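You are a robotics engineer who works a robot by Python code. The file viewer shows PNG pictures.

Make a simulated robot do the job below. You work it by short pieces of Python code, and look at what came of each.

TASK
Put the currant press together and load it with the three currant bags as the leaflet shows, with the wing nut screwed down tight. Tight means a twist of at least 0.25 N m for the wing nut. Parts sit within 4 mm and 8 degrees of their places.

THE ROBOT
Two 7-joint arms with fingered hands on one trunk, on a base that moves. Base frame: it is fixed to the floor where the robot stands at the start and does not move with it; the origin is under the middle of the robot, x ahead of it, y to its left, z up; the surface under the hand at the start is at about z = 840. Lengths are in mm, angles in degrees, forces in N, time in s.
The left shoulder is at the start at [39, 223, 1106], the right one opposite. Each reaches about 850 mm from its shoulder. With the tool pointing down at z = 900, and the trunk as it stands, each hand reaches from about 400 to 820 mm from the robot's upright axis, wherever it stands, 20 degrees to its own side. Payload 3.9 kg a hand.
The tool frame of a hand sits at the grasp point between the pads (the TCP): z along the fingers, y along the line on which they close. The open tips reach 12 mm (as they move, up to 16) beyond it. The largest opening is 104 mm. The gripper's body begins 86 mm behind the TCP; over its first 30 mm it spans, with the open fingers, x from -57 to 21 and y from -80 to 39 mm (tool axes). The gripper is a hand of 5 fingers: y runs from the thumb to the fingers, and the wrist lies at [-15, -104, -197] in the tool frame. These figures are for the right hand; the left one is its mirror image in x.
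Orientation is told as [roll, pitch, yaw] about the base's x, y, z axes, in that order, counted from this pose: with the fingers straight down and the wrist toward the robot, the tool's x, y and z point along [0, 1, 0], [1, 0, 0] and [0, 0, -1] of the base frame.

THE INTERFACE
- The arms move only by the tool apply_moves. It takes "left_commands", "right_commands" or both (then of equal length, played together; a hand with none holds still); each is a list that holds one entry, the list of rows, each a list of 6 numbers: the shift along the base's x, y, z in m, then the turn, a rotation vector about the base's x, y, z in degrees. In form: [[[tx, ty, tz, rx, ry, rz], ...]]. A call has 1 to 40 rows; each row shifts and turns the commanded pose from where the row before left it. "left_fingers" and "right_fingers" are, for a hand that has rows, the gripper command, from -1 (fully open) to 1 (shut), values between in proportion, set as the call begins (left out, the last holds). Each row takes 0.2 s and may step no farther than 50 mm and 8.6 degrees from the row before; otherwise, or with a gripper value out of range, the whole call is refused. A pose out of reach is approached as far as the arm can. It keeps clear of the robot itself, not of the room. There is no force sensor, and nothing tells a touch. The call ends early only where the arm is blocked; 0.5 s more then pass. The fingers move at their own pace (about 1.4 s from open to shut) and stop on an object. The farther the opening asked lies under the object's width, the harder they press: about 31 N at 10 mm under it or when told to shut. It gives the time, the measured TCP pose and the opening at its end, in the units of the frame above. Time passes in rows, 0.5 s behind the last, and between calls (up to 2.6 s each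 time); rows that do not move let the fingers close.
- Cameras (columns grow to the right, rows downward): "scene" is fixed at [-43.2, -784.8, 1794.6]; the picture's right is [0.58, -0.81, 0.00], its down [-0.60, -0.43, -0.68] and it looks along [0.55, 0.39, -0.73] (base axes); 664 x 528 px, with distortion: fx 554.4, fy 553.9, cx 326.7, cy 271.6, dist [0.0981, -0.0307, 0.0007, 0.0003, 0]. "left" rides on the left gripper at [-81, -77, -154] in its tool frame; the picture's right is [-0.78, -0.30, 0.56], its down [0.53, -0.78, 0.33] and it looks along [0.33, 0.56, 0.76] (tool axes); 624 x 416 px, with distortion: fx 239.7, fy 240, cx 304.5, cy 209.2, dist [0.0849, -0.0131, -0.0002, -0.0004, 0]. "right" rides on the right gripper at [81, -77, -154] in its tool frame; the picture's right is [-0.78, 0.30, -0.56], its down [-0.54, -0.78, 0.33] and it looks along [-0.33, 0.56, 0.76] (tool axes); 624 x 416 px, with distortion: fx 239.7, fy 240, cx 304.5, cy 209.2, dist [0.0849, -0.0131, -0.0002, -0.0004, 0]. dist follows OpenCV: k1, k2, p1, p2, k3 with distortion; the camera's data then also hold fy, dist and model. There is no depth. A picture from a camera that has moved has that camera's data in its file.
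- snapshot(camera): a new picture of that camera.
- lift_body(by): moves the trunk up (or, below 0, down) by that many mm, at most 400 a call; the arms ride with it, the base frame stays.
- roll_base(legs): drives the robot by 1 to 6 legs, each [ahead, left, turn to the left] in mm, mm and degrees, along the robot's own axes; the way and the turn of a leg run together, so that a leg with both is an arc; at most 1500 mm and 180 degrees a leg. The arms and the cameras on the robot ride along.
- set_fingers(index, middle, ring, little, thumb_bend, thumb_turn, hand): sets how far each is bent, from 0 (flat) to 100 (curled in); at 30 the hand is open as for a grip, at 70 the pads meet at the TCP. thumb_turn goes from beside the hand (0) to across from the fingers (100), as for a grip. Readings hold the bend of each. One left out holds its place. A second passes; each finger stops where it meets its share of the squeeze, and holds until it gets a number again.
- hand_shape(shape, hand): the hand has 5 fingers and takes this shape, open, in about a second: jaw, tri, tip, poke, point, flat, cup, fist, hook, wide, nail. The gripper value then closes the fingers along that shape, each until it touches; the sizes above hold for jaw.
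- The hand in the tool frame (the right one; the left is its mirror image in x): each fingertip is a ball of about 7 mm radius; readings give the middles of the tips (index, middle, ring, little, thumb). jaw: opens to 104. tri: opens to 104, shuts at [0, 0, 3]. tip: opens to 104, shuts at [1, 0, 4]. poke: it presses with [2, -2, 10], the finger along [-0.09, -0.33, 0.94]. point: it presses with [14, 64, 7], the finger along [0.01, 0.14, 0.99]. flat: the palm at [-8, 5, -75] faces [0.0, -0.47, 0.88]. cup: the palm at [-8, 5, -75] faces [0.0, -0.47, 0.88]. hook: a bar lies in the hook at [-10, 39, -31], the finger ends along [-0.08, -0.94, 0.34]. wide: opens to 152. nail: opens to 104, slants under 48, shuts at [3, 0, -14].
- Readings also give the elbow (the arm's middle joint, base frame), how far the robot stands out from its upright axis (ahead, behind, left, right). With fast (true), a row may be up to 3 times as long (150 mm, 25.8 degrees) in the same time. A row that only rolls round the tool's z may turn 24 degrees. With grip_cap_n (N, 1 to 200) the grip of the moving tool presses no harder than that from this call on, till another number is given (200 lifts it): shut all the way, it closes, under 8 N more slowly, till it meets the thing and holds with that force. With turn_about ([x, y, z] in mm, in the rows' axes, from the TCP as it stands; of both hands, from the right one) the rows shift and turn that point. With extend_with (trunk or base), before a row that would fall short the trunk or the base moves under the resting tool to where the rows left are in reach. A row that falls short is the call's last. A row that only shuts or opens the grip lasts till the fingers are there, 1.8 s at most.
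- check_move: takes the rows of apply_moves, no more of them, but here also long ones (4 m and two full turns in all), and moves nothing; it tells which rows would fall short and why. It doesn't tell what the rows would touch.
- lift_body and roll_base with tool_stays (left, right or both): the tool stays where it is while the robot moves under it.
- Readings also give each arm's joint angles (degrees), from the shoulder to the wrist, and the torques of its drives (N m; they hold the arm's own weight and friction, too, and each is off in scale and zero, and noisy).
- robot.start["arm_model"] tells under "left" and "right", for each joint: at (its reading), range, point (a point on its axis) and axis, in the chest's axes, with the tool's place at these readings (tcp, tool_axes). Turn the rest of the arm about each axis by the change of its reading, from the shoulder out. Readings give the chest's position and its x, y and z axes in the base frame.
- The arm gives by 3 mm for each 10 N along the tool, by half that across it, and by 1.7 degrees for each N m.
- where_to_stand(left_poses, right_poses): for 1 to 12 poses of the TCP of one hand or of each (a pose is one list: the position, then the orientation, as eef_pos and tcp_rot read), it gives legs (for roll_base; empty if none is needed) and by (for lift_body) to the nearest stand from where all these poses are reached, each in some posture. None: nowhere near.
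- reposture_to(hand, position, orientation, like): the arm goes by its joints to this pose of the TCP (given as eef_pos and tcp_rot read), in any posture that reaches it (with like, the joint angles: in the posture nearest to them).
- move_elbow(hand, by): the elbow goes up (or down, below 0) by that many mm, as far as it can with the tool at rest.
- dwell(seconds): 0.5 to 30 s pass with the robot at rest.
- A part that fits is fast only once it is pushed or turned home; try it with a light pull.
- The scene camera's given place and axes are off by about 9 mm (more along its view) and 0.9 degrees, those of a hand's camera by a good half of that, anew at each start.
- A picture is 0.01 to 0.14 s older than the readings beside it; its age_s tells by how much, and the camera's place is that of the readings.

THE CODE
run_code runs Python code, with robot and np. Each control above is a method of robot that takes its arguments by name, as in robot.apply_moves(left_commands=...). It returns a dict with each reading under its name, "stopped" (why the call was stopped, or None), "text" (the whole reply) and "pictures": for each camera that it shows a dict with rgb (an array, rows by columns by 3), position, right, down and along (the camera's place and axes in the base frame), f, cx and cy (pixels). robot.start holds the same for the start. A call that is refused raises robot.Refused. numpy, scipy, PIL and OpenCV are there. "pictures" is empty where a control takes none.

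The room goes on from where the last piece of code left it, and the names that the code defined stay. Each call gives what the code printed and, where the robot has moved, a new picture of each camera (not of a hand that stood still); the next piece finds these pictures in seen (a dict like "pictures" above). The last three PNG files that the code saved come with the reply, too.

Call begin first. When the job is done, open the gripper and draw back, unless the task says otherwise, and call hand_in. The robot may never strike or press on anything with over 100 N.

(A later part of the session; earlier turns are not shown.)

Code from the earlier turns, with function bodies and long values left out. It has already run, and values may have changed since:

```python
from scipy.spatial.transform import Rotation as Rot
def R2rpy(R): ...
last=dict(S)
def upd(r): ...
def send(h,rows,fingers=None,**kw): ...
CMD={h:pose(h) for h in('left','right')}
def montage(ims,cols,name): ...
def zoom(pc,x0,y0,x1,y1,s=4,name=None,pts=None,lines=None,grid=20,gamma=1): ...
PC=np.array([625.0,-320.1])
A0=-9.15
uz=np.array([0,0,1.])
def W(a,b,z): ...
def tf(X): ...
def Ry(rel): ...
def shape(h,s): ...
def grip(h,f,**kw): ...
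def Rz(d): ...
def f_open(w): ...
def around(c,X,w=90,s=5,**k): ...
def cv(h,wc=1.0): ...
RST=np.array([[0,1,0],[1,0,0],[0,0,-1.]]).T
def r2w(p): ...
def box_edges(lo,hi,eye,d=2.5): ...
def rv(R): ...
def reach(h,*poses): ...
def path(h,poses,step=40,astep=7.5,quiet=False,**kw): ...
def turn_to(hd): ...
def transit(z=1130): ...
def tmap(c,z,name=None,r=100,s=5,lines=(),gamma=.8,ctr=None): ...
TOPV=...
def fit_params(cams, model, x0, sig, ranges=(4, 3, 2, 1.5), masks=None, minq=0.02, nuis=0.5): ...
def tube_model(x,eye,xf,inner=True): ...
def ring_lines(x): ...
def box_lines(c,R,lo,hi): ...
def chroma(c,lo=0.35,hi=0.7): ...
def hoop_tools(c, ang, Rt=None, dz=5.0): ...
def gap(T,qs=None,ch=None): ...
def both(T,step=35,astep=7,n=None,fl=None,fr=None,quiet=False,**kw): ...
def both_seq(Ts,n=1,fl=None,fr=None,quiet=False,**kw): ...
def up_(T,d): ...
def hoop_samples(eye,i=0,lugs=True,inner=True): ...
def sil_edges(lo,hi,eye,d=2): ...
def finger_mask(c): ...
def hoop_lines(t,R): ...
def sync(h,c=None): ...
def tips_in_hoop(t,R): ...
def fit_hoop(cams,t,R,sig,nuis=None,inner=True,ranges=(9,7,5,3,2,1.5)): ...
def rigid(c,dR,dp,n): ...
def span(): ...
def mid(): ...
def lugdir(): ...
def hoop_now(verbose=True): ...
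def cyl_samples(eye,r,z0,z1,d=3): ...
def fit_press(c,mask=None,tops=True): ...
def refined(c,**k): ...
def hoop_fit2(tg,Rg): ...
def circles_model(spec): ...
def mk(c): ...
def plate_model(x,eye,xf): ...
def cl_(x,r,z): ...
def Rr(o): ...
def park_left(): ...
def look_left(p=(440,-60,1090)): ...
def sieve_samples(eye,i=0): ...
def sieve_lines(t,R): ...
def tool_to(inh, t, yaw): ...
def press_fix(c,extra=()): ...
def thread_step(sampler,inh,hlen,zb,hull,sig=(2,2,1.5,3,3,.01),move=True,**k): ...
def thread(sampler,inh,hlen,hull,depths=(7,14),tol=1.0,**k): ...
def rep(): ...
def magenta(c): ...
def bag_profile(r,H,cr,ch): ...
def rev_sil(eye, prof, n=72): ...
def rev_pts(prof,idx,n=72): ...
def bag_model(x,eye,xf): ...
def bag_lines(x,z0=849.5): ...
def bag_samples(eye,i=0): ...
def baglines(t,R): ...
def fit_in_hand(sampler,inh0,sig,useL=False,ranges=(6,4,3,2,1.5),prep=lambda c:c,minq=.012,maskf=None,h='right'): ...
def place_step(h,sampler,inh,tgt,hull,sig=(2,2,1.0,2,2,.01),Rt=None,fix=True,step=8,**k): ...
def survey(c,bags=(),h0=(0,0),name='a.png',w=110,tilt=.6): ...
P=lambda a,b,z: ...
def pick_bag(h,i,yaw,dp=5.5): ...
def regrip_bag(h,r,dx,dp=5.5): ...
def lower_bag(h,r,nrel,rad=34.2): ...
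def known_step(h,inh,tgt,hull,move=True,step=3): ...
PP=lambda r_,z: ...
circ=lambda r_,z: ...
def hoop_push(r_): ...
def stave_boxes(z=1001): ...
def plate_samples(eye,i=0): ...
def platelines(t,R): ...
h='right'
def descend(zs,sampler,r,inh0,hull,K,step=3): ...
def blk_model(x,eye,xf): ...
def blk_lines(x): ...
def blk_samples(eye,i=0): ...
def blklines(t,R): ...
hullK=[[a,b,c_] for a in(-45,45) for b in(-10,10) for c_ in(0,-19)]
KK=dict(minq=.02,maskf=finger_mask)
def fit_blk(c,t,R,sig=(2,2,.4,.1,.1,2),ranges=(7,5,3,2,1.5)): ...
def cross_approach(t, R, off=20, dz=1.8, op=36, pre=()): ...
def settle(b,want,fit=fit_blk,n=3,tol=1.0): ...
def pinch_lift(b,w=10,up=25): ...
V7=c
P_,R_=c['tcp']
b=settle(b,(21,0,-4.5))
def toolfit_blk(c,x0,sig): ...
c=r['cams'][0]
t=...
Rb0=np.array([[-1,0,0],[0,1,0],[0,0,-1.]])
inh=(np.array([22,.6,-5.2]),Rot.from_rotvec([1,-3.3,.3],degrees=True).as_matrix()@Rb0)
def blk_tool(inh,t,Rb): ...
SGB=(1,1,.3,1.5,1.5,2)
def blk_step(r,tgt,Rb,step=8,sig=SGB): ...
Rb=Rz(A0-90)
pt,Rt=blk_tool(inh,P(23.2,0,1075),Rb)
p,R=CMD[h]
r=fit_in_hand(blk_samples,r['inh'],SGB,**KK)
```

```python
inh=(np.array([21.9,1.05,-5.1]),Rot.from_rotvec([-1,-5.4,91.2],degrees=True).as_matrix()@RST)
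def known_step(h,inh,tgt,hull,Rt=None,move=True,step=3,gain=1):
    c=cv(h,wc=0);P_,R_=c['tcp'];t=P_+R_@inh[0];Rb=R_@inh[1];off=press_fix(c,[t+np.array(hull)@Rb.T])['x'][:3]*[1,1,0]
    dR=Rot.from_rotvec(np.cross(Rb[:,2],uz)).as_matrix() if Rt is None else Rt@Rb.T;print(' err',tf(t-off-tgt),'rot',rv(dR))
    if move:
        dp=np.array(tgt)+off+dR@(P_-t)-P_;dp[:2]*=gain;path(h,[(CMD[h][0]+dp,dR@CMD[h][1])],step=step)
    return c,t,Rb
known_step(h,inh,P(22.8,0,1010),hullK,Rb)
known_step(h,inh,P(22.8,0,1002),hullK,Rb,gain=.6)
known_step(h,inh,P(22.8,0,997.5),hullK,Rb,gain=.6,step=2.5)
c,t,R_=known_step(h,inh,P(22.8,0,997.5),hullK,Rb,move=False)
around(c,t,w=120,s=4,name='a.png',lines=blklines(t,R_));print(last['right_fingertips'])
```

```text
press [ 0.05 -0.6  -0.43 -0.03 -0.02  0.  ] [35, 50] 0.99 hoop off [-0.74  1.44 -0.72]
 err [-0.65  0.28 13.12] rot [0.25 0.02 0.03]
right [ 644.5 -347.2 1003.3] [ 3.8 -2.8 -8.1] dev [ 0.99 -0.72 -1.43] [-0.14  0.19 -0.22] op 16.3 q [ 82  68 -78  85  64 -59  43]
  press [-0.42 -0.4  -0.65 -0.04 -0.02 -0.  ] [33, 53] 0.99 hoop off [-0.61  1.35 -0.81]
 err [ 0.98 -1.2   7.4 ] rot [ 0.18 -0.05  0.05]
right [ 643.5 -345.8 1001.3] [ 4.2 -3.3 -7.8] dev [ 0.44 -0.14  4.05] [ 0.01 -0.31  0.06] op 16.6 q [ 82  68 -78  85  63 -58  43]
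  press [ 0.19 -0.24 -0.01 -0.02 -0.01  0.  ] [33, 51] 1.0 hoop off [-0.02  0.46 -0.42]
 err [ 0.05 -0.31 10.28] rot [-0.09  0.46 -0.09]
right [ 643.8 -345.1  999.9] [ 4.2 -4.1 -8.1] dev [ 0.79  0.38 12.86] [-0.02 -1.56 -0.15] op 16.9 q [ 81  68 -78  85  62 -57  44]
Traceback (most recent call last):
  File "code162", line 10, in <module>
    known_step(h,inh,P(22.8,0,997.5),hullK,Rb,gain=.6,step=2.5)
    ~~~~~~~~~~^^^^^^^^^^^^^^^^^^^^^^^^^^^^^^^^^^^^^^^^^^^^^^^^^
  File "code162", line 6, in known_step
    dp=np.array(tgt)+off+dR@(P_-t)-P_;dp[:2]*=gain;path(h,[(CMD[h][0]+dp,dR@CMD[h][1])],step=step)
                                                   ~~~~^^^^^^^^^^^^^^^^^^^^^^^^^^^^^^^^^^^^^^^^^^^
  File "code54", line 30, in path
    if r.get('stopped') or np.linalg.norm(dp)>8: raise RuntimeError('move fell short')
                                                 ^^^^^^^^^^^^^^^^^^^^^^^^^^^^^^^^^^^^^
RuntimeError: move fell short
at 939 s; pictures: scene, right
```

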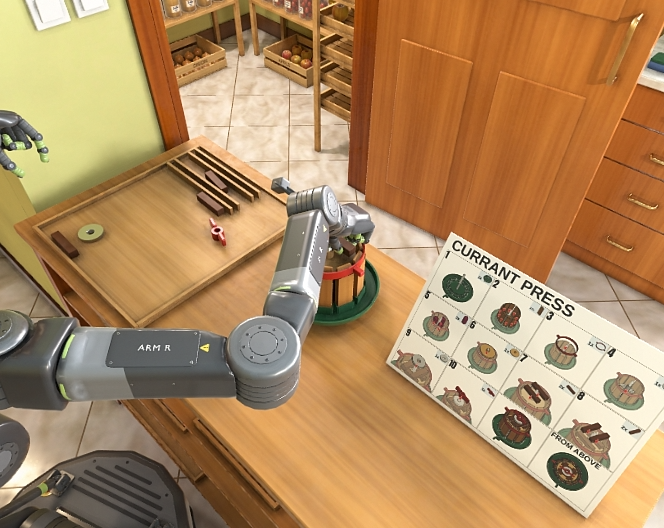

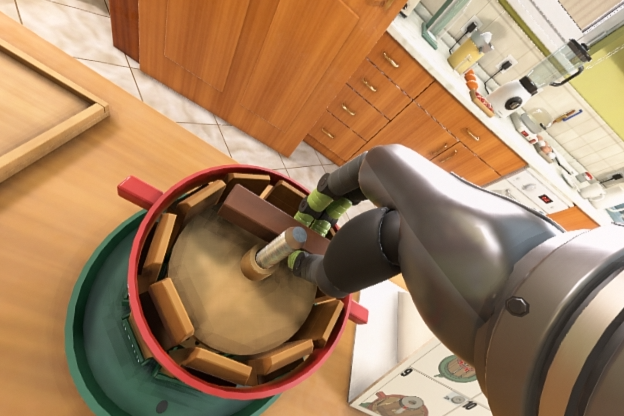

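```python
c0=cv(h,wc=0);print(last['right_joint torques'],last['right_fingertips'],last['right_bend'])
p,R=CMD[h];path(h,[(p+[0,0,19],R)],step=10);print(last['right_joint torques'],last['right_fingertips'])
c=cv(h,wc=0)
montage([zoom(c0,240,140,400,330,3.2,gamma=.7),zoom(c,240,140,400,330,3.2,gamma=.7)],2,'a.png')
look_left();cl1=cv('left',wc=0);around(cl1,np.r_[PC[:2],1010],w=70,s=7,name='b.png',gamma=.7)
```

```text
[1.91, 0.85, 1.31, 0.3, 0.58, -1.4, 0.02] [[8.0, 14.2, 3.3], [-9.2, 13.9, 3.6], [-24.5, -4.1, -66.1], [-36.7, -4.9, -71.3], [0.2, -15.2, 1.7]] [65.0, 65.0, 100.0, 100.0, 63.0, 100.0]
right [ 643.9 -346.2 1006.1] [ 4.2 -2.5 -8.2] dev [ 0.89 -0.72  0.06] [ 0.2   0.02 -0.26] op 16.4 q [ 82  67 -78  85  64 -60  42]
[9.37, 0.38, 10.35, 0.51, -0.3, 0.83, 0.01] [[8.0, 14.2, 3.3], [-8.9, 15.5, 3.3], [-24.5, -4.1, -66.1], [-36.7, -4.9, -71.3], [-1.0, -13.7, 1.7]]
at 942 s; pictures: scene, right, left, a.png, b.png
```

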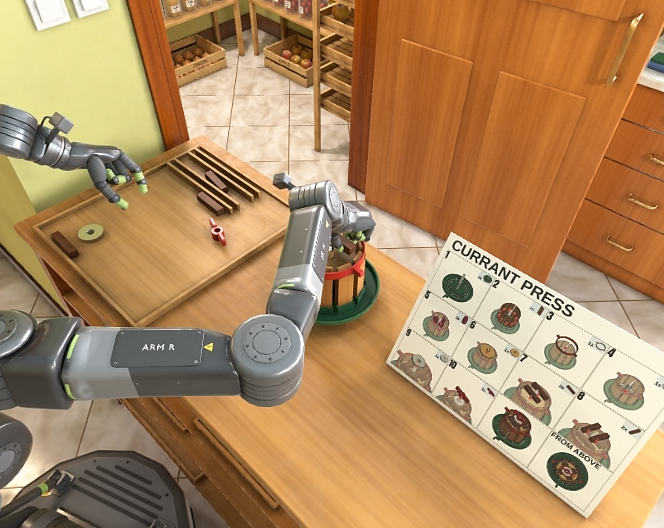

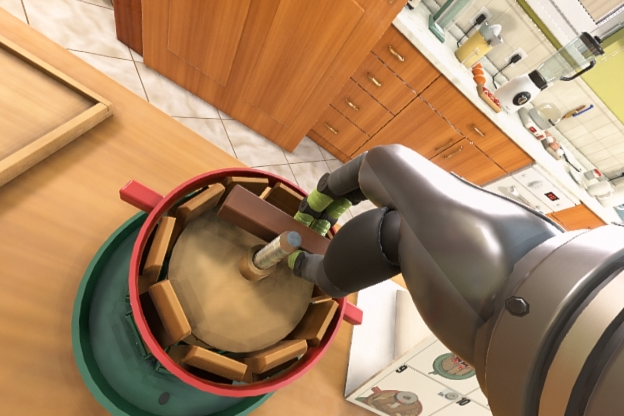

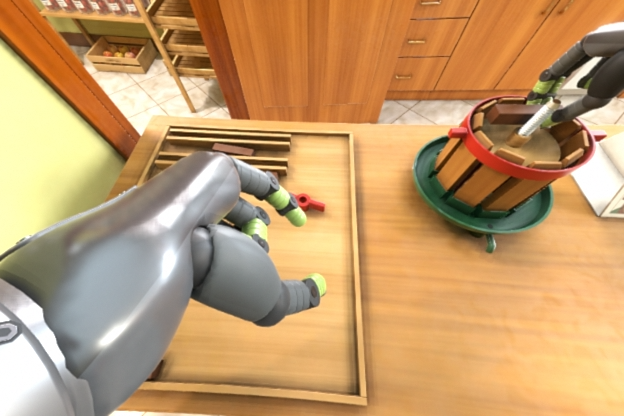

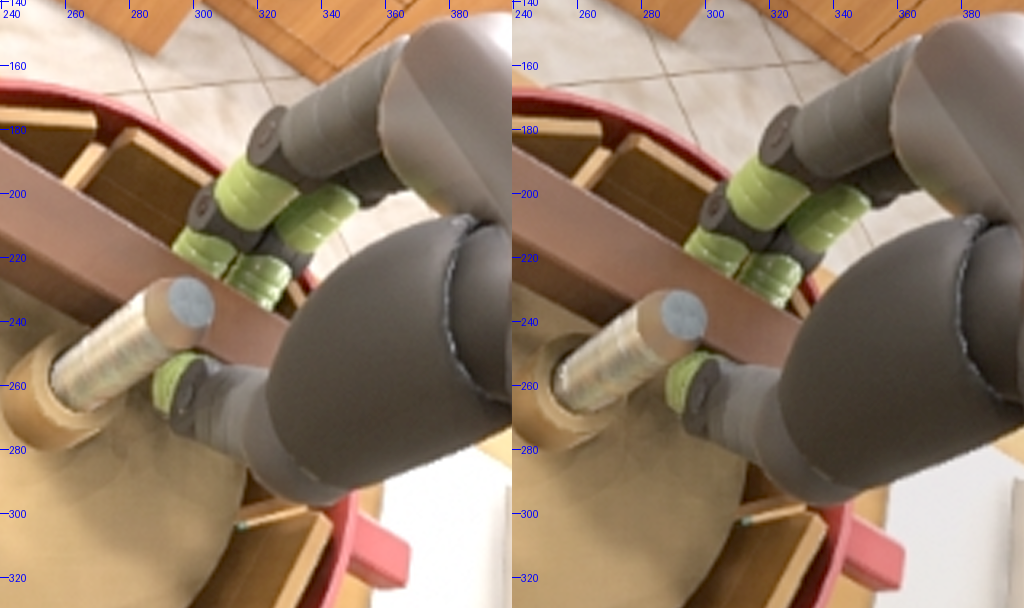

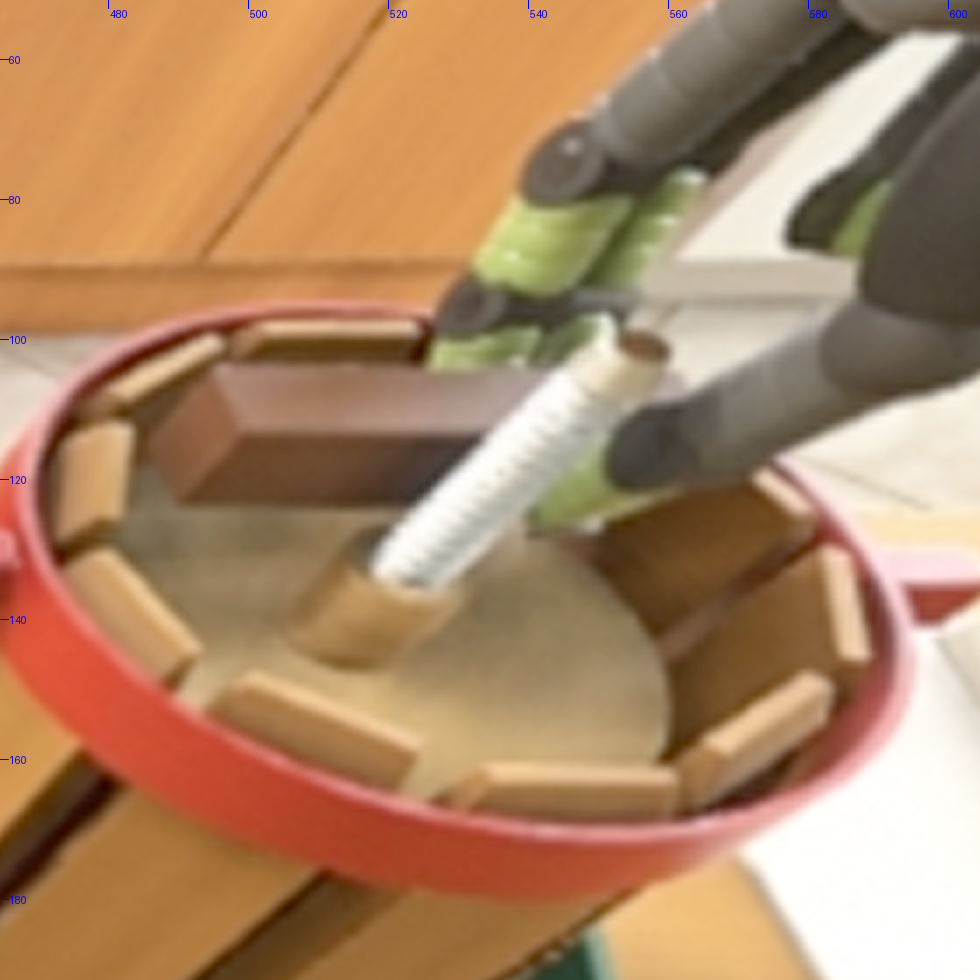

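```python
c,t,R_=known_step(h,inh,P(22.8,0.8,1008.3),hullK,Rb,gain=.7,step=2)
c,t,R_=known_step(h,inh,P(22.8,0.8,1008.3),hullK,Rb,move=False);print(last['right_joint torques'],last['right_bend'])
ims=[]
for bb_ in (60,56):
    upd(robot.set_fingers(thumb_bend=bb_,hand='right'));print(last['right_bend'],last['right_fingertips'])
    c=cv('right');ims.append(zoom(c,160,130,400,370,2.2))
montage(ims,2,'a.png')
```

```text
press [ 0.29 -0.8  -0.24 -0.03 -0.02  0.  ] [35, 51] 0.99 hoop off [-0.37  0.39 -0.58]
 err [ 0.58 -0.35  4.24] rot [-0.27 -0.35  0.07]
right [ 644.8 -345.7 1001.1] [ 3.9 -2.7 -7.9] dev [ 2.11 -0.51 -0.78] [ 0.15  0.22 -0.04] op 16.4 q [ 83  68 -79  85  64 -59  43]
  press [ 0.31 -0.41 -0.26 -0.01 -0.02  0.  ] [34, 50] 0.99 hoop off [-0.16  0.11 -0.73]
 err [ 0.94 -0.48 -0.43] rot [ 0.06 -0.1  -0.09]
[8.01, 1.59, 8.99, 0.37, -0.46, 0.74, 0.02] [65.0, 64.0, 100.0, 100.0, 63.0, 100.0]
[64.0, 65.0, 100.0, 100.0, 60.0, 100.0] [[8.8, 14.9, 3.3], [-9.2, 14.2, 2.9], [-24.5, -4.1, -66.1], [-35.7, -5.7, -70.9], [-1.0, -20.0, 1.8]]
[64.0, 65.0, 100.0, 100.0, 58.0, 100.0] [[8.8, 14.9, 3.3], [-9.2, 14.2, 2.9], [-24.5, -4.1, -66.1], [-35.7, -5.7, -70.9], [-2.1, -25.7, 1.6]]
at 945 s; pictures: scene, right, a.png
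```

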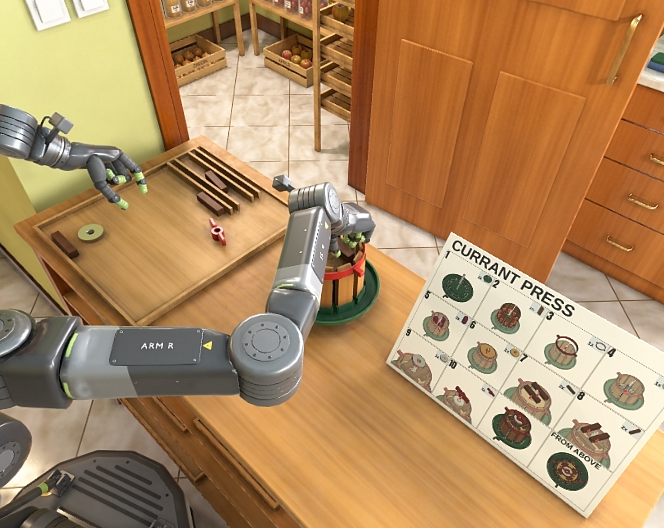

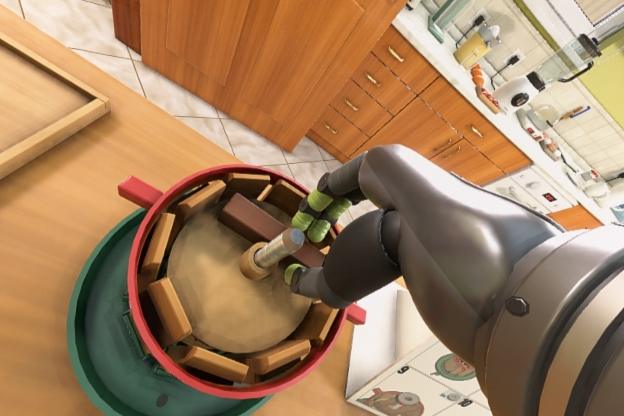

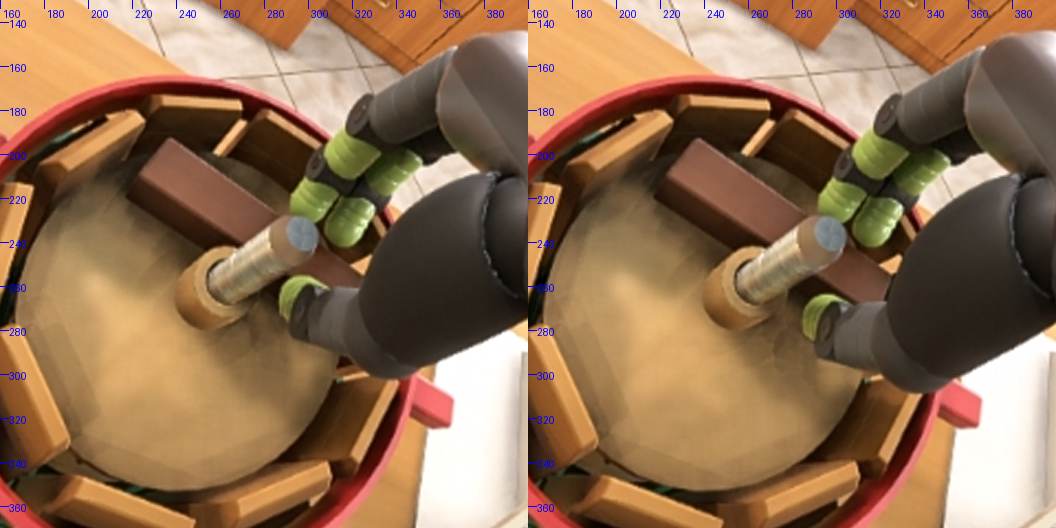

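```python
p,R=CMD[h];path(h,[(p+[0,0,25],R)],step=8);path(h,[(p+[0,0,75],R)],step=20)
c=cv(h);q1=refined(c,tops=False);b=fit_blk(q1,P(23,0,993.3),Rb,sig=(3,3,1,.1,.1,4));print(tf(b['t']-np.r_[PC[:2],0]))
path(h,[TOPV]);c=cv(h);q,hh,_=survey(c,[],(0,0))
b=fit_blk(q,b['t'],b['R'],sig=(3,3,.3,.1,.1,4));print(tf(b['t']-np.r_[PC[:2],0]))
def blk_box(a,b_,yaw,z): return (np.array([P(*(np.array([a,b_,0])+Rz(yaw)@[x,y,0])[:2],z) for x,y in((44.5,9.8),(44.5,-9.8),(-44.5,-9.8),(-44.5,9.8),(44.5,9.8))]),'cyan')
tmap(q,993.3,'b.png',r=90,s=5,lines=[blk_box(23.4,0,90,993.3),blk_box(-23.4,0,90,993.3)])
tmap(q,1001,'c.png',r=90,s=5,lines=stave_boxes())
```

```text
right [ 644.4 -345.2 1025.2] [ 4.  -2.7 -8. ] dev [ 1.71 -0.01 -1.68] [ 0.25  0.2  -0.13] op 27.7 q [ 85  67 -78  85  65 -62  42]
right [ 644.1 -345.6 1075.4] [ 3.9 -2.5 -8.1] dev [ 1.41 -0.41 -1.48] [ 0.18  0.41 -0.24] op 27.7 q [ 89  66 -75  84  67 -69  38]
  press [-0.06  0.23 -0.26 -0.   -0.    0.  ] [47, 0] 1.0
  block [ 690.48 -218.81  994.71] yaw -94.9 106 0.79
[ 22.53  -2.17 994.71]
right [ 670.5 -362.  1107.8] [10.3 15.5  5.3] dev [ 1.84  2.35 -2.04] [0.24 0.52 0.22] op 27.7 q [ 99  45 -71  34  84 -87  -1]
  press [-0.3  -1.03 -0.33  0.03 -0.01 -0.  ] [0, 30] 1.0
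hoop [ -0.86  -0.42 992.19] tilt [-0.52  0.39] yaw -91.6 190 0.67
  block [ 691.53 -219.64  994.87] yaw -95.0 67 1.0
[ 23.58  -3.   994.87]
at 949 s; pictures: scene, right, a.png, b.png, c.png
```

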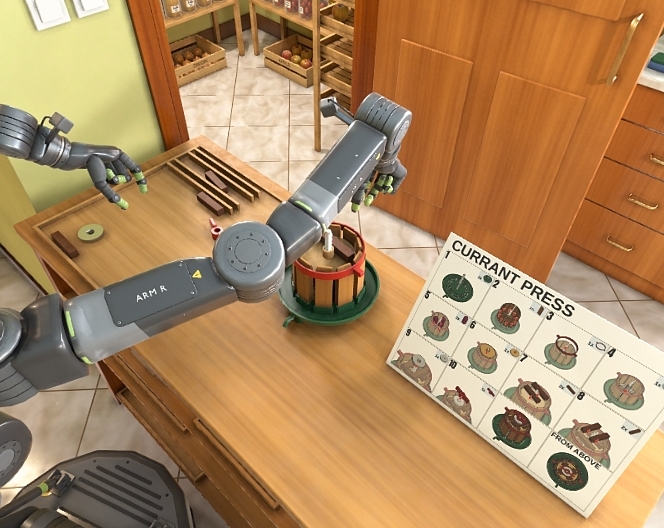

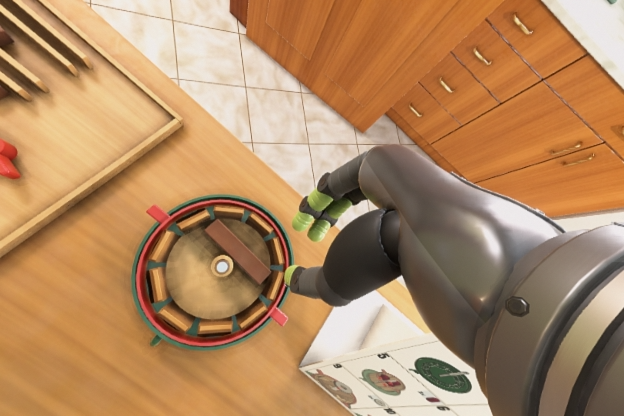

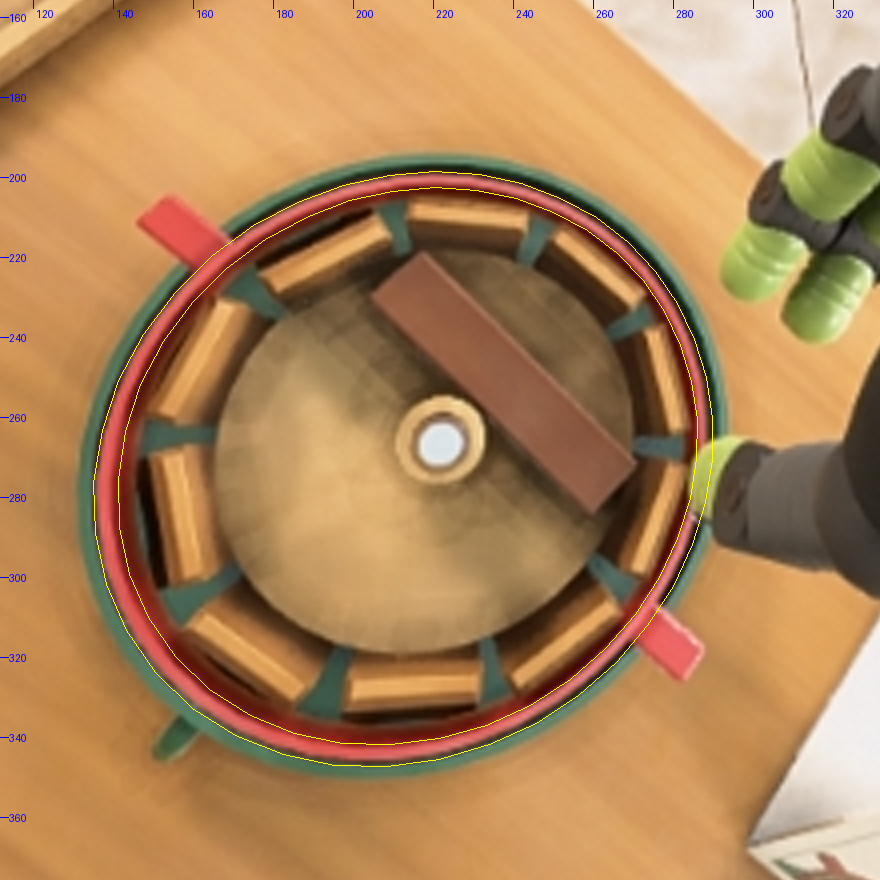

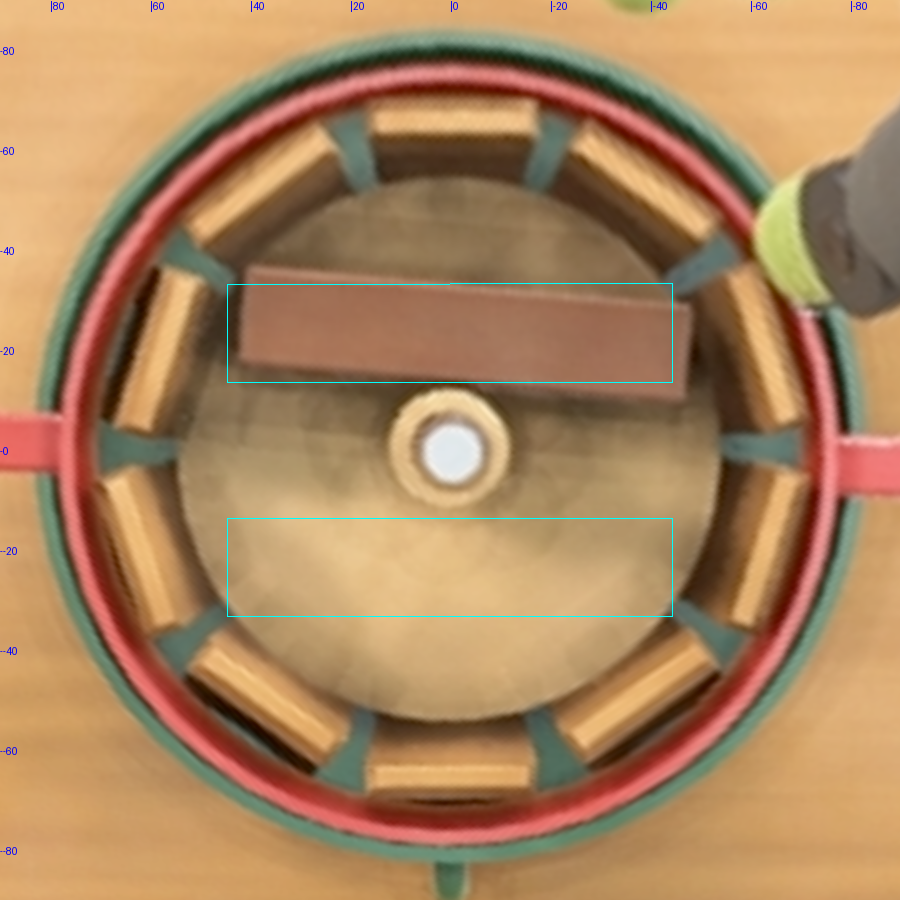

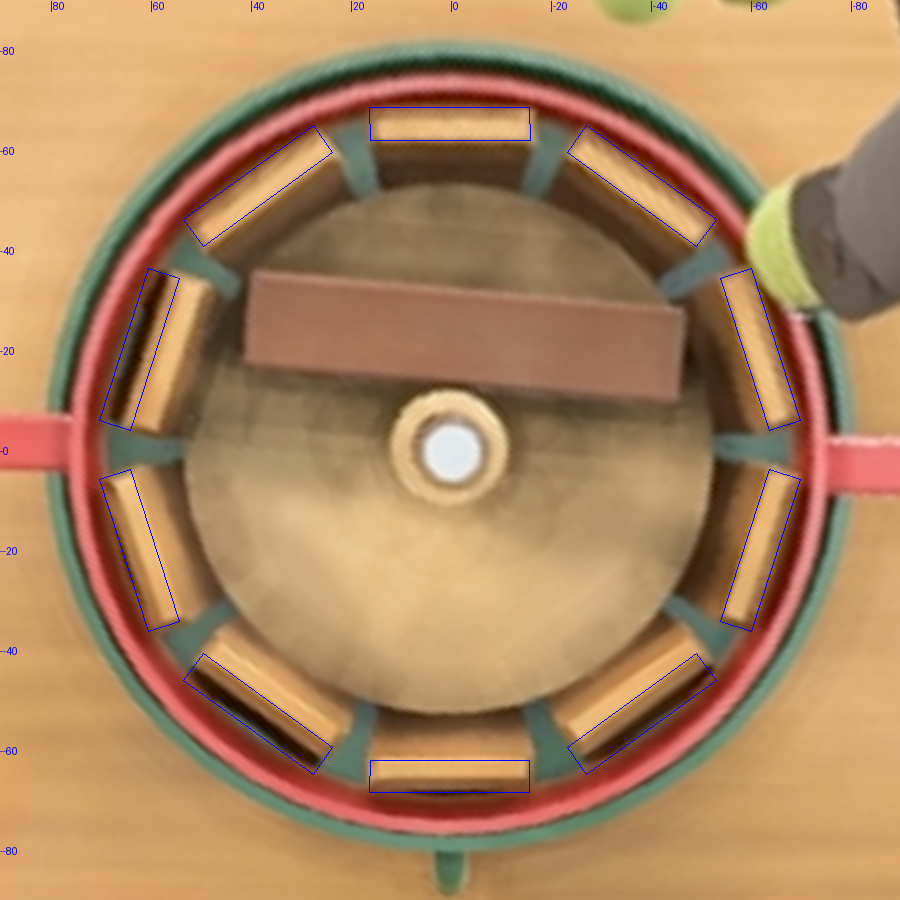

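```python
print('reach at press',reach(h,(P(-23,0,1110),Ry(-45)),(P(-23.4,0,1080),Ry(-90)),(P(-23.4,0,1005),Ry(-90))))
path('left',[(r2w([400,130,1130]),Rr((-25,3,0)))],quiet=True)
path(h,[(TOPV[0]+[0,0,25],TOPV[1]),transit()]);shape(h,'tip');turn_to(42)
tC,RC_=W(668.55,209.1,868.4),Rz(A0+88.5)
def long_approach(t,R,dz=3,pre=()):
    yw=lambda R:np.degrees(np.arctan2(R[1,0],R[0,0]))-A0
    pg=t-[0,0,dz];ps=list(pre)+[(pg+[0,0,100],Ry(yw(R))),(pg+[0,0,36],Ry(yw(R)))]
    if not reach('right',*ps,(pg,Ry(yw(R)))): raise RuntimeError('reach')
    path('right',ps,fingers=-1);send('right',[[0]*6]*2);c=cv('right',wc=0);sync('right',c);b=fit_blk(c,t,R)
    pg=b['t'].copy();pg[2]=t[2]-dz;Rt=Ry(yw(b['R']));path('right',[(pg+[0,0,18],Rt)],step=7);send('right',[[0]*6])
    c=cv('right',wc=0);P_,R_=c['tcp'];b=fit_blk(c,b['t'],b['R'],ranges=(4,3,2,1.5));b['inh']=(R_.T@(b['t']-P_),R_.T@b['R']);print('  in tool',b['inh'][0],last['right_fingertips'])
    around(c,b['t'],w=110,s=4.2,name='a.png',lines=blklines(b['t'],b['R']));return b
b=long_approach(tC,RC_,pre=[(tC+[0,0,200],Ry(55))])
```

```text
reach at press True
right [ 553.8 -218.1 1132.7] [  0.2  -0.2 -14.4] dev [0.39 1.61 2.7 ] [ 0.14 -0.24  0.  ] op 27.7 q [ 98  58 -75 106  64 -96  67]
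base [-0.0, 0.9, 41.7] toward table -0.1 chest z 1200.6
right [695.4 100.2 899.7] [ 0.1 -0.4 79.5] dev [ 2.11  0.07 -1.7 ] [0.41 0.02 0.15] op 95.2 q [ 69  54 -70  62 101 -54 -40]
  block [669.29 208.33 868.4 ] yaw 88.7 132 0.93
right [692.5  99.9 883.5] [ 0.2  0.5 79.4] dev [-1.4   0.65  0.1 ] [-0.46  0.29 -0.13] op 95.2 q [ 68  54 -70  62 100 -54 -40]
  block [668.61 208.54 868.21] yaw 88.5 124 0.95
  in tool [-1.63  0.59 15.87] [[0.2, 55.0, 2.2], [-9.2, -4.1, -47.8], [-25.3, -6.8, -56.0], [-35.9, -7.2, -61.2], [-0.1, -59.6, 1.9]]
at 962 s; pictures: scene, right, left, a.png
```

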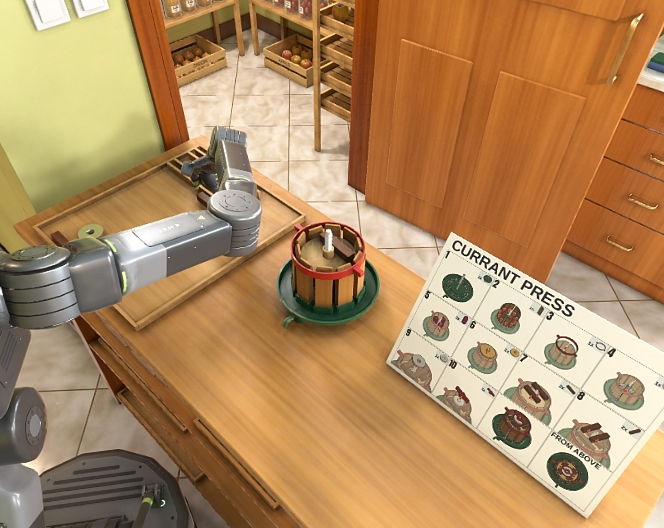

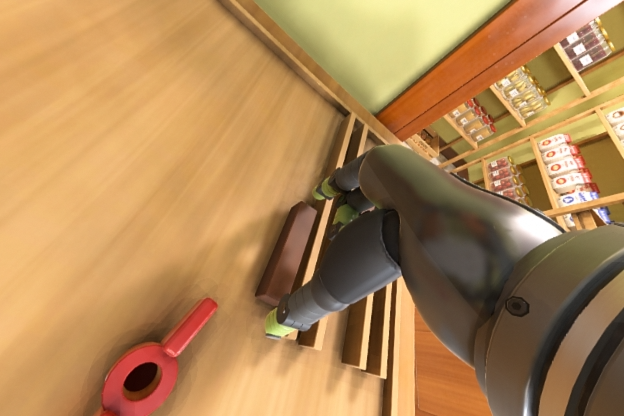

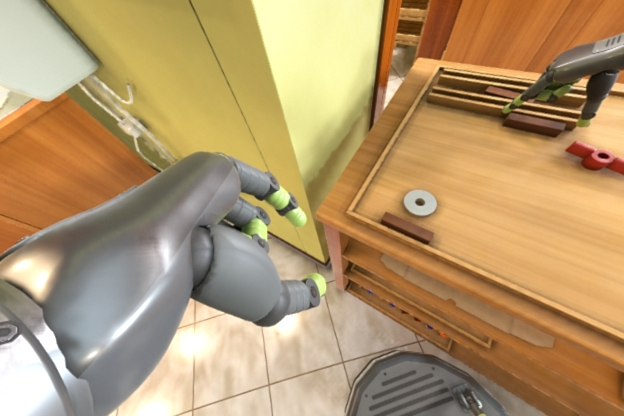

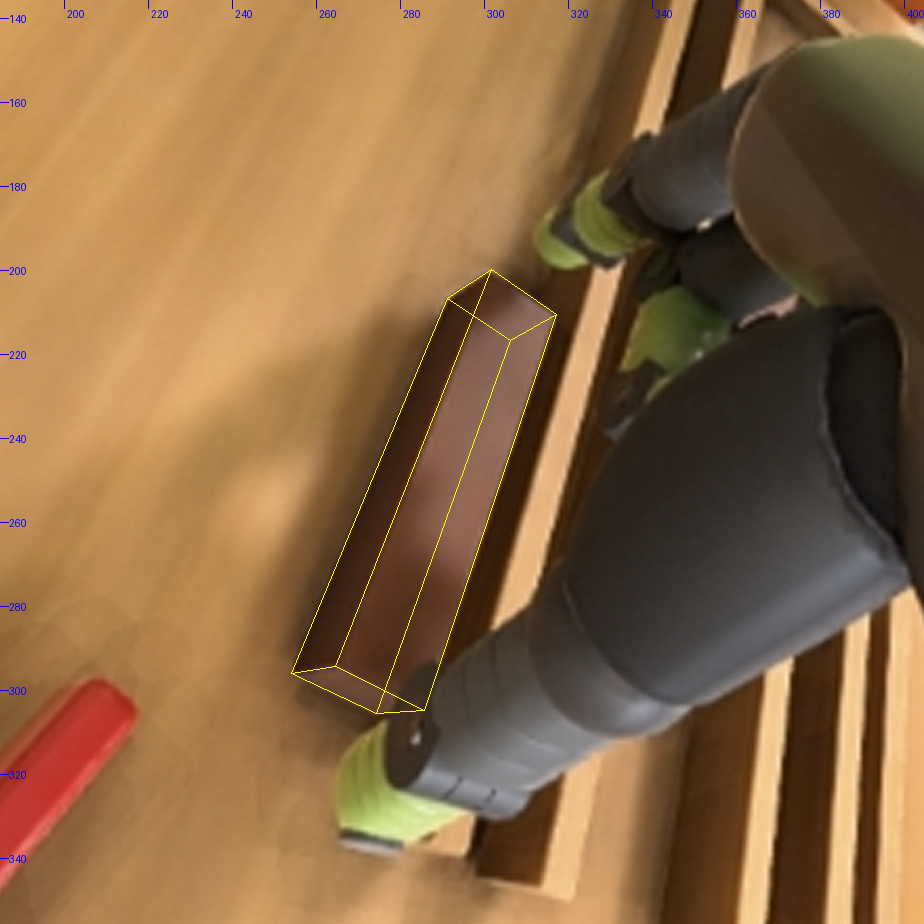

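```python
b=settle(b,(0,-2.2,12),n=2,tol=.8)
p,R=CMD[h];path(h,[(p-[0,0,8],R)],step=3);path(h,[(p-[0,0,15.5],R)],step=3);send(h,[[0]*6]);print(last['right_fingertips'])
c=cv('right',wc=0);P_,R_=c['tcp'];b=fit_blk(c,b['t'],b['R'],ranges=(4,3,2,1.5));b['inh']=(R_.T@(b['t']-P_),R_.T@b['R']);print('  in tool',b['inh'][0])
b=settle(b,(0,-2,-3.8),n=2)
r=pinch_lift(b,w=79,up=8)
for i in range(2):
    upd(robot.dwell(seconds=3));r=fit_in_hand(blk_samples,r['inh'],(2,2,1.5,4,5,4),**KK);print('  tilt',r['R'][2,:2]*57.3,last['right_fingertips'][0],last['right_fingertips'][4])
around(r['cams'][0],r['t'],w=100,s=4.5,name='a.png',lines=blklines(r['t'],r['R']))
```

```text
block [668.52 208.41 868.64] yaw 88.7 123 0.92
  in tool [-0.1  -2.46 13.5 ]
  block [667.82 208.24 868.54] yaw 88.5 124 0.92
  in tool [-0.01 -3.12 10.86]
right [695.  100.5 871.7] [ 0.1  0.5 79.4] dev [-1.07 -0.92  1.67] [-0.47  0.19 -0.13] op 95.2 q [ 66  53 -69  60 100 -53 -41]
right [695.1 101.6 863.3] [ 0.1  0.5 79.4] dev [-0.97  0.18  0.77] [-0.47  0.19 -0.13] op 95.2 q [ 66  52 -69  59 101 -53 -42]
[[0.2, 55.0, 2.2], [-9.2, -4.1, -47.8], [-25.3, -6.8, -56.0], [-35.9, -7.2, -61.2], [-0.1, -59.6, 1.9]]
  block [668.45 208.12 869.01] yaw 88.5 100 0.95
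  in tool [ 0.72 -2.23 -5.69]
  block [668.09 208.09 869.65] yaw 88.5 100 0.86
  in tool [-0.3  -2.09 -3.91]
right opening 90.5 bend [37.0, 96.0, 98.0, 99.0, 35.0, 98.0] tips [[1.2, 48.5, 4.9], [-9.0, -3.6, -52.2], [-24.5, -6.8, -60.3], [-36.0, -8.2, -65.9], [-0.2, -50.2, 3.5]]
right [694.1 102.2 871.9] [ 0.1  0.5 79.4] dev [-1.22  0.88 -0.51] [-0.47  0.19 -0.13] op 90.5 q [ 66  53 -69  60 100 -53 -41]
  inh [ 0.73 -1.87 -5.04] [1.05 2.21 0.26] 91 0.92 op 90.5
  tilt [-1.47  2.34] [[1.2, 48.5, 4.9], [-9.0, -3.0, -58.3], [-25.1, -3.7, -66.1], [-37.3, -5.2, -69.7], [0.9, -49.7, 4.1]]
  inh [ 0.29 -1.97 -5.39] [0.27 2.76 3.12] 84 0.79 op 90.1
  tilt [-0.78  2.87] [-1.9, 49.1, 5.8] [2.7, -50.5, 4.0]
  inh [ 1.21 -2.42 -8.47] [2.61 1.31 1.34] 88 0.7 op 89.5
  tilt [-3.05  1.41] [0.3, 48.7, 4.3] [0.0, -50.1, 3.0]
at 979 s; pictures: scene, right, a.png
```

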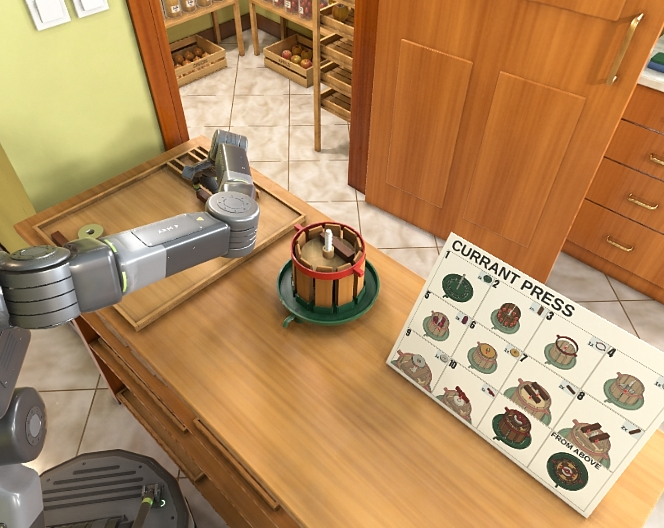

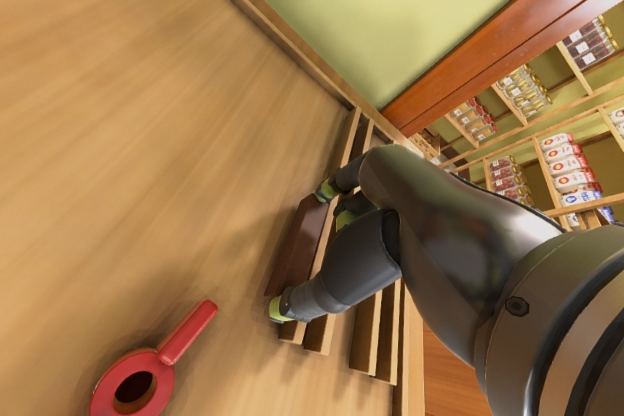

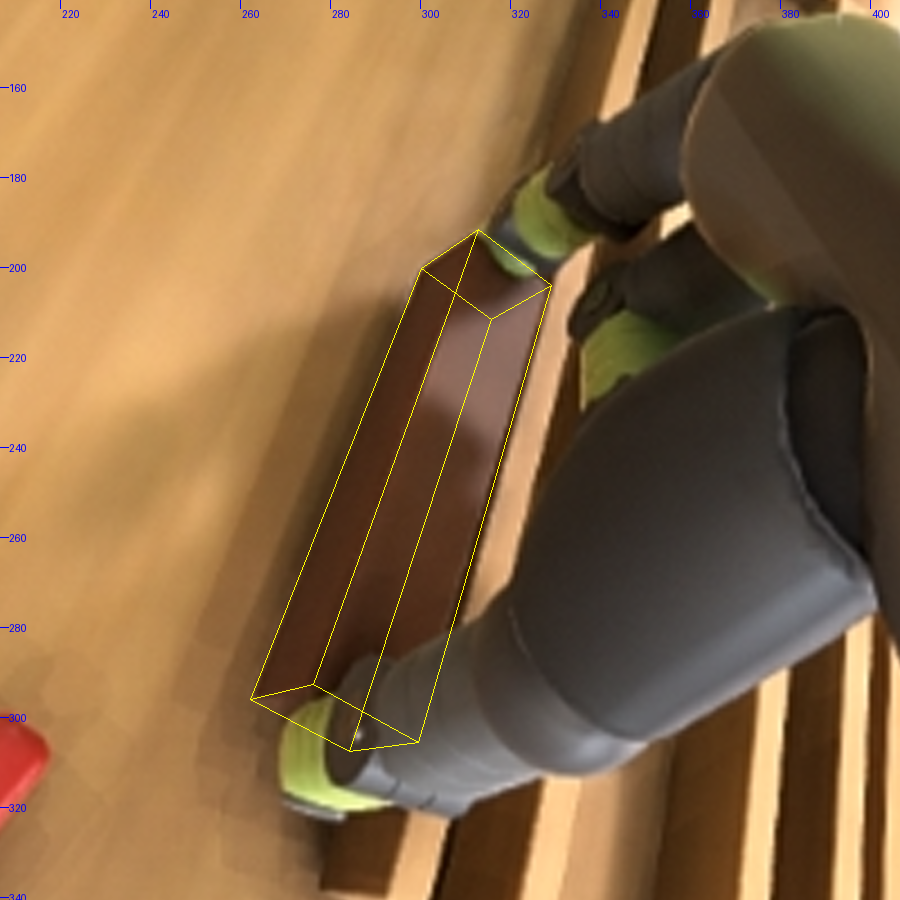

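```python
p,R=CMD[h];path(h,[(p+[0,0,28],R),(W(560,200,900),R)],step=15)
inh=(np.array([.5,-1.5,-4.5]),RST)
for i in range(3):
    r=fit_in_hand(blk_samples,inh,(2,2,1.5,4,5,4),**KK);print('  tilt',r['R'][2,:2]*57.3,last['right_fingertips'][0],last['right_fingertips'][4]);upd(robot.dwell(seconds=2))
around(r['cams'][0],r['t'],w=100,s=4.5,name='a.png',lines=blklines(r['t'],r['R']))
```

```text
right [583.3 109.  899.5] [ 0.   0.4 79.4] dev [-1.38  0.6  -0.5 ] [-0.39  0.07 -0.13] op 89.5 q [ 66  65 -74  94  86 -48 -12]
  inh [-1.33 -0.6  -2.59] [-0.5   2.2  -0.38] 106 0.92 op 89.5
  tilt [0.18 2.24] [0.3, 48.7, 4.3] [0.0, -50.1, 3.0]
  inh [-1.37 -0.72 -2.46] [-0.84  2.15 -0.55] 104 0.9 op 89.5
  tilt [0.47 2.27] [0.3, 48.7, 4.3] [0.0, -50.1, 3.0]
  inh [-0.84 -0.15 -2.58] [-0.29  2.15 -0.63] 108 0.92 op 89.4
  tilt [-0.08  2.27] [0.8, 48.1, 5.1] [0.0, -50.1, 3.0]
at 988 s; pictures: scene, right, a.png
```

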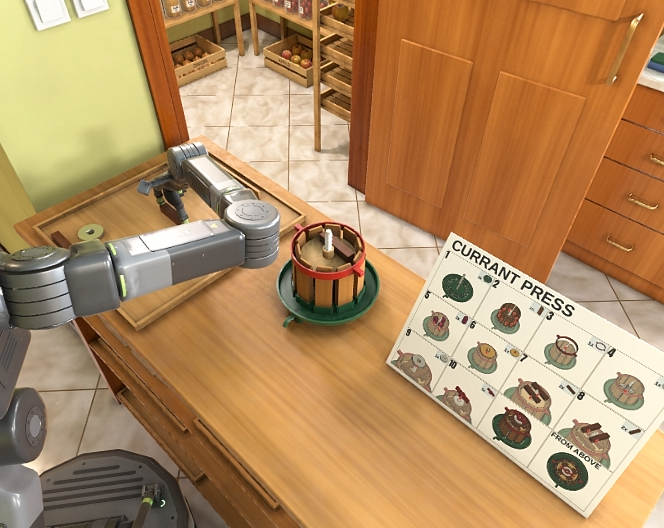

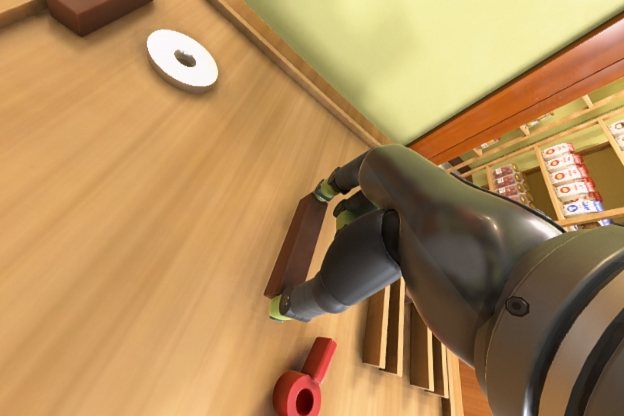

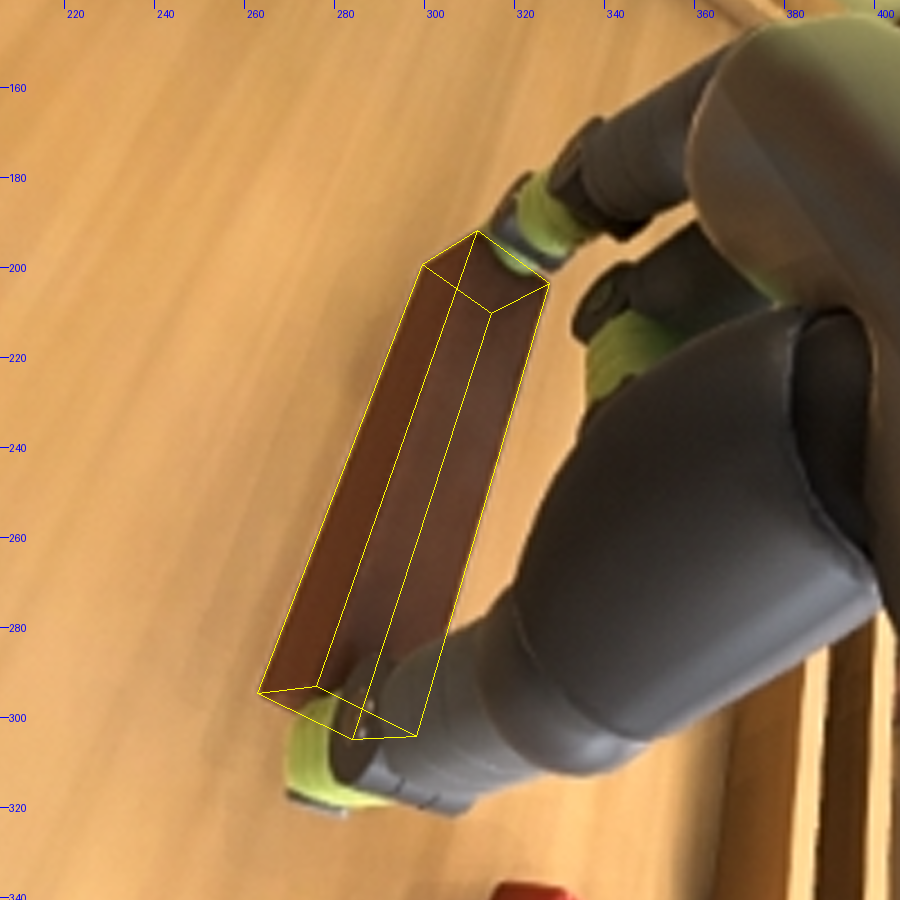

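```python
V8=r['cams'][0];inh=(np.array([-.8,-.7,-3.0]),r['inh'][1])
p,R=CMD[h];path(h,[(p+[0,0,60],R),(np.r_[p[:2],1060],Ry(60)),transit(1110)],step=25)
turn_to(10.6)
Rb=Rz(A0-90);pt,Rt=blk_tool(inh,P(-23.4,0,1080),Rb);print(R2rpy(Rt))
ps=[(pt+[0,0,25],Ry(-45)),(pt,Rt)];print(reach(h,*ps,(pt-[0,0,70],Rt)))
path(h,ps,step=25,astep=6);send(h,[[0]*6]*2)
r=fit_in_hand(blk_samples,inh,(1.5,1,.7,2,3,3),**KK);sync(h,r['cams'][0]);print(last['right_fingertips'])
around(r['cams'][0],r['t'],w=120,s=4,name='a.png',lines=blklines(r['t'],r['R']))
```

```text
right [ 590.6  100.9 1109.9] [-0.3  0.1 16.6] dev [-0.9   0.24 -0.1 ] [-0.32  0.01 -0.1 ] op 89.3 q [ 93  58 -70 106  61 -97  66]
base [-2.6, -0.4, 10.9] toward table -2.5 chest z 1194.3
[ -2.15   0.28 -99.78]
True
right [ 602.9 -319.4 1077. ] [ -2.2   0.5 -99.8] dev [ 0.44 -2.23  0.03] [ 0.23  0.01 -0.02] op 89.2 q [ 110   39 -108   62   77 -115  124]
  inh [-2.09  0.21 -3.06] [-0.13  2.28 -0.31] 98 0.98 op 89.2
[[-1.5, 48.8, 4.6], [-9.0, -3.0, -58.3], [-25.1, -3.7, -66.1], [-37.3, -5.2, -69.7], [-0.8, -48.5, 3.9]]
at 998 s; pictures: scene, right, left, a.png
```

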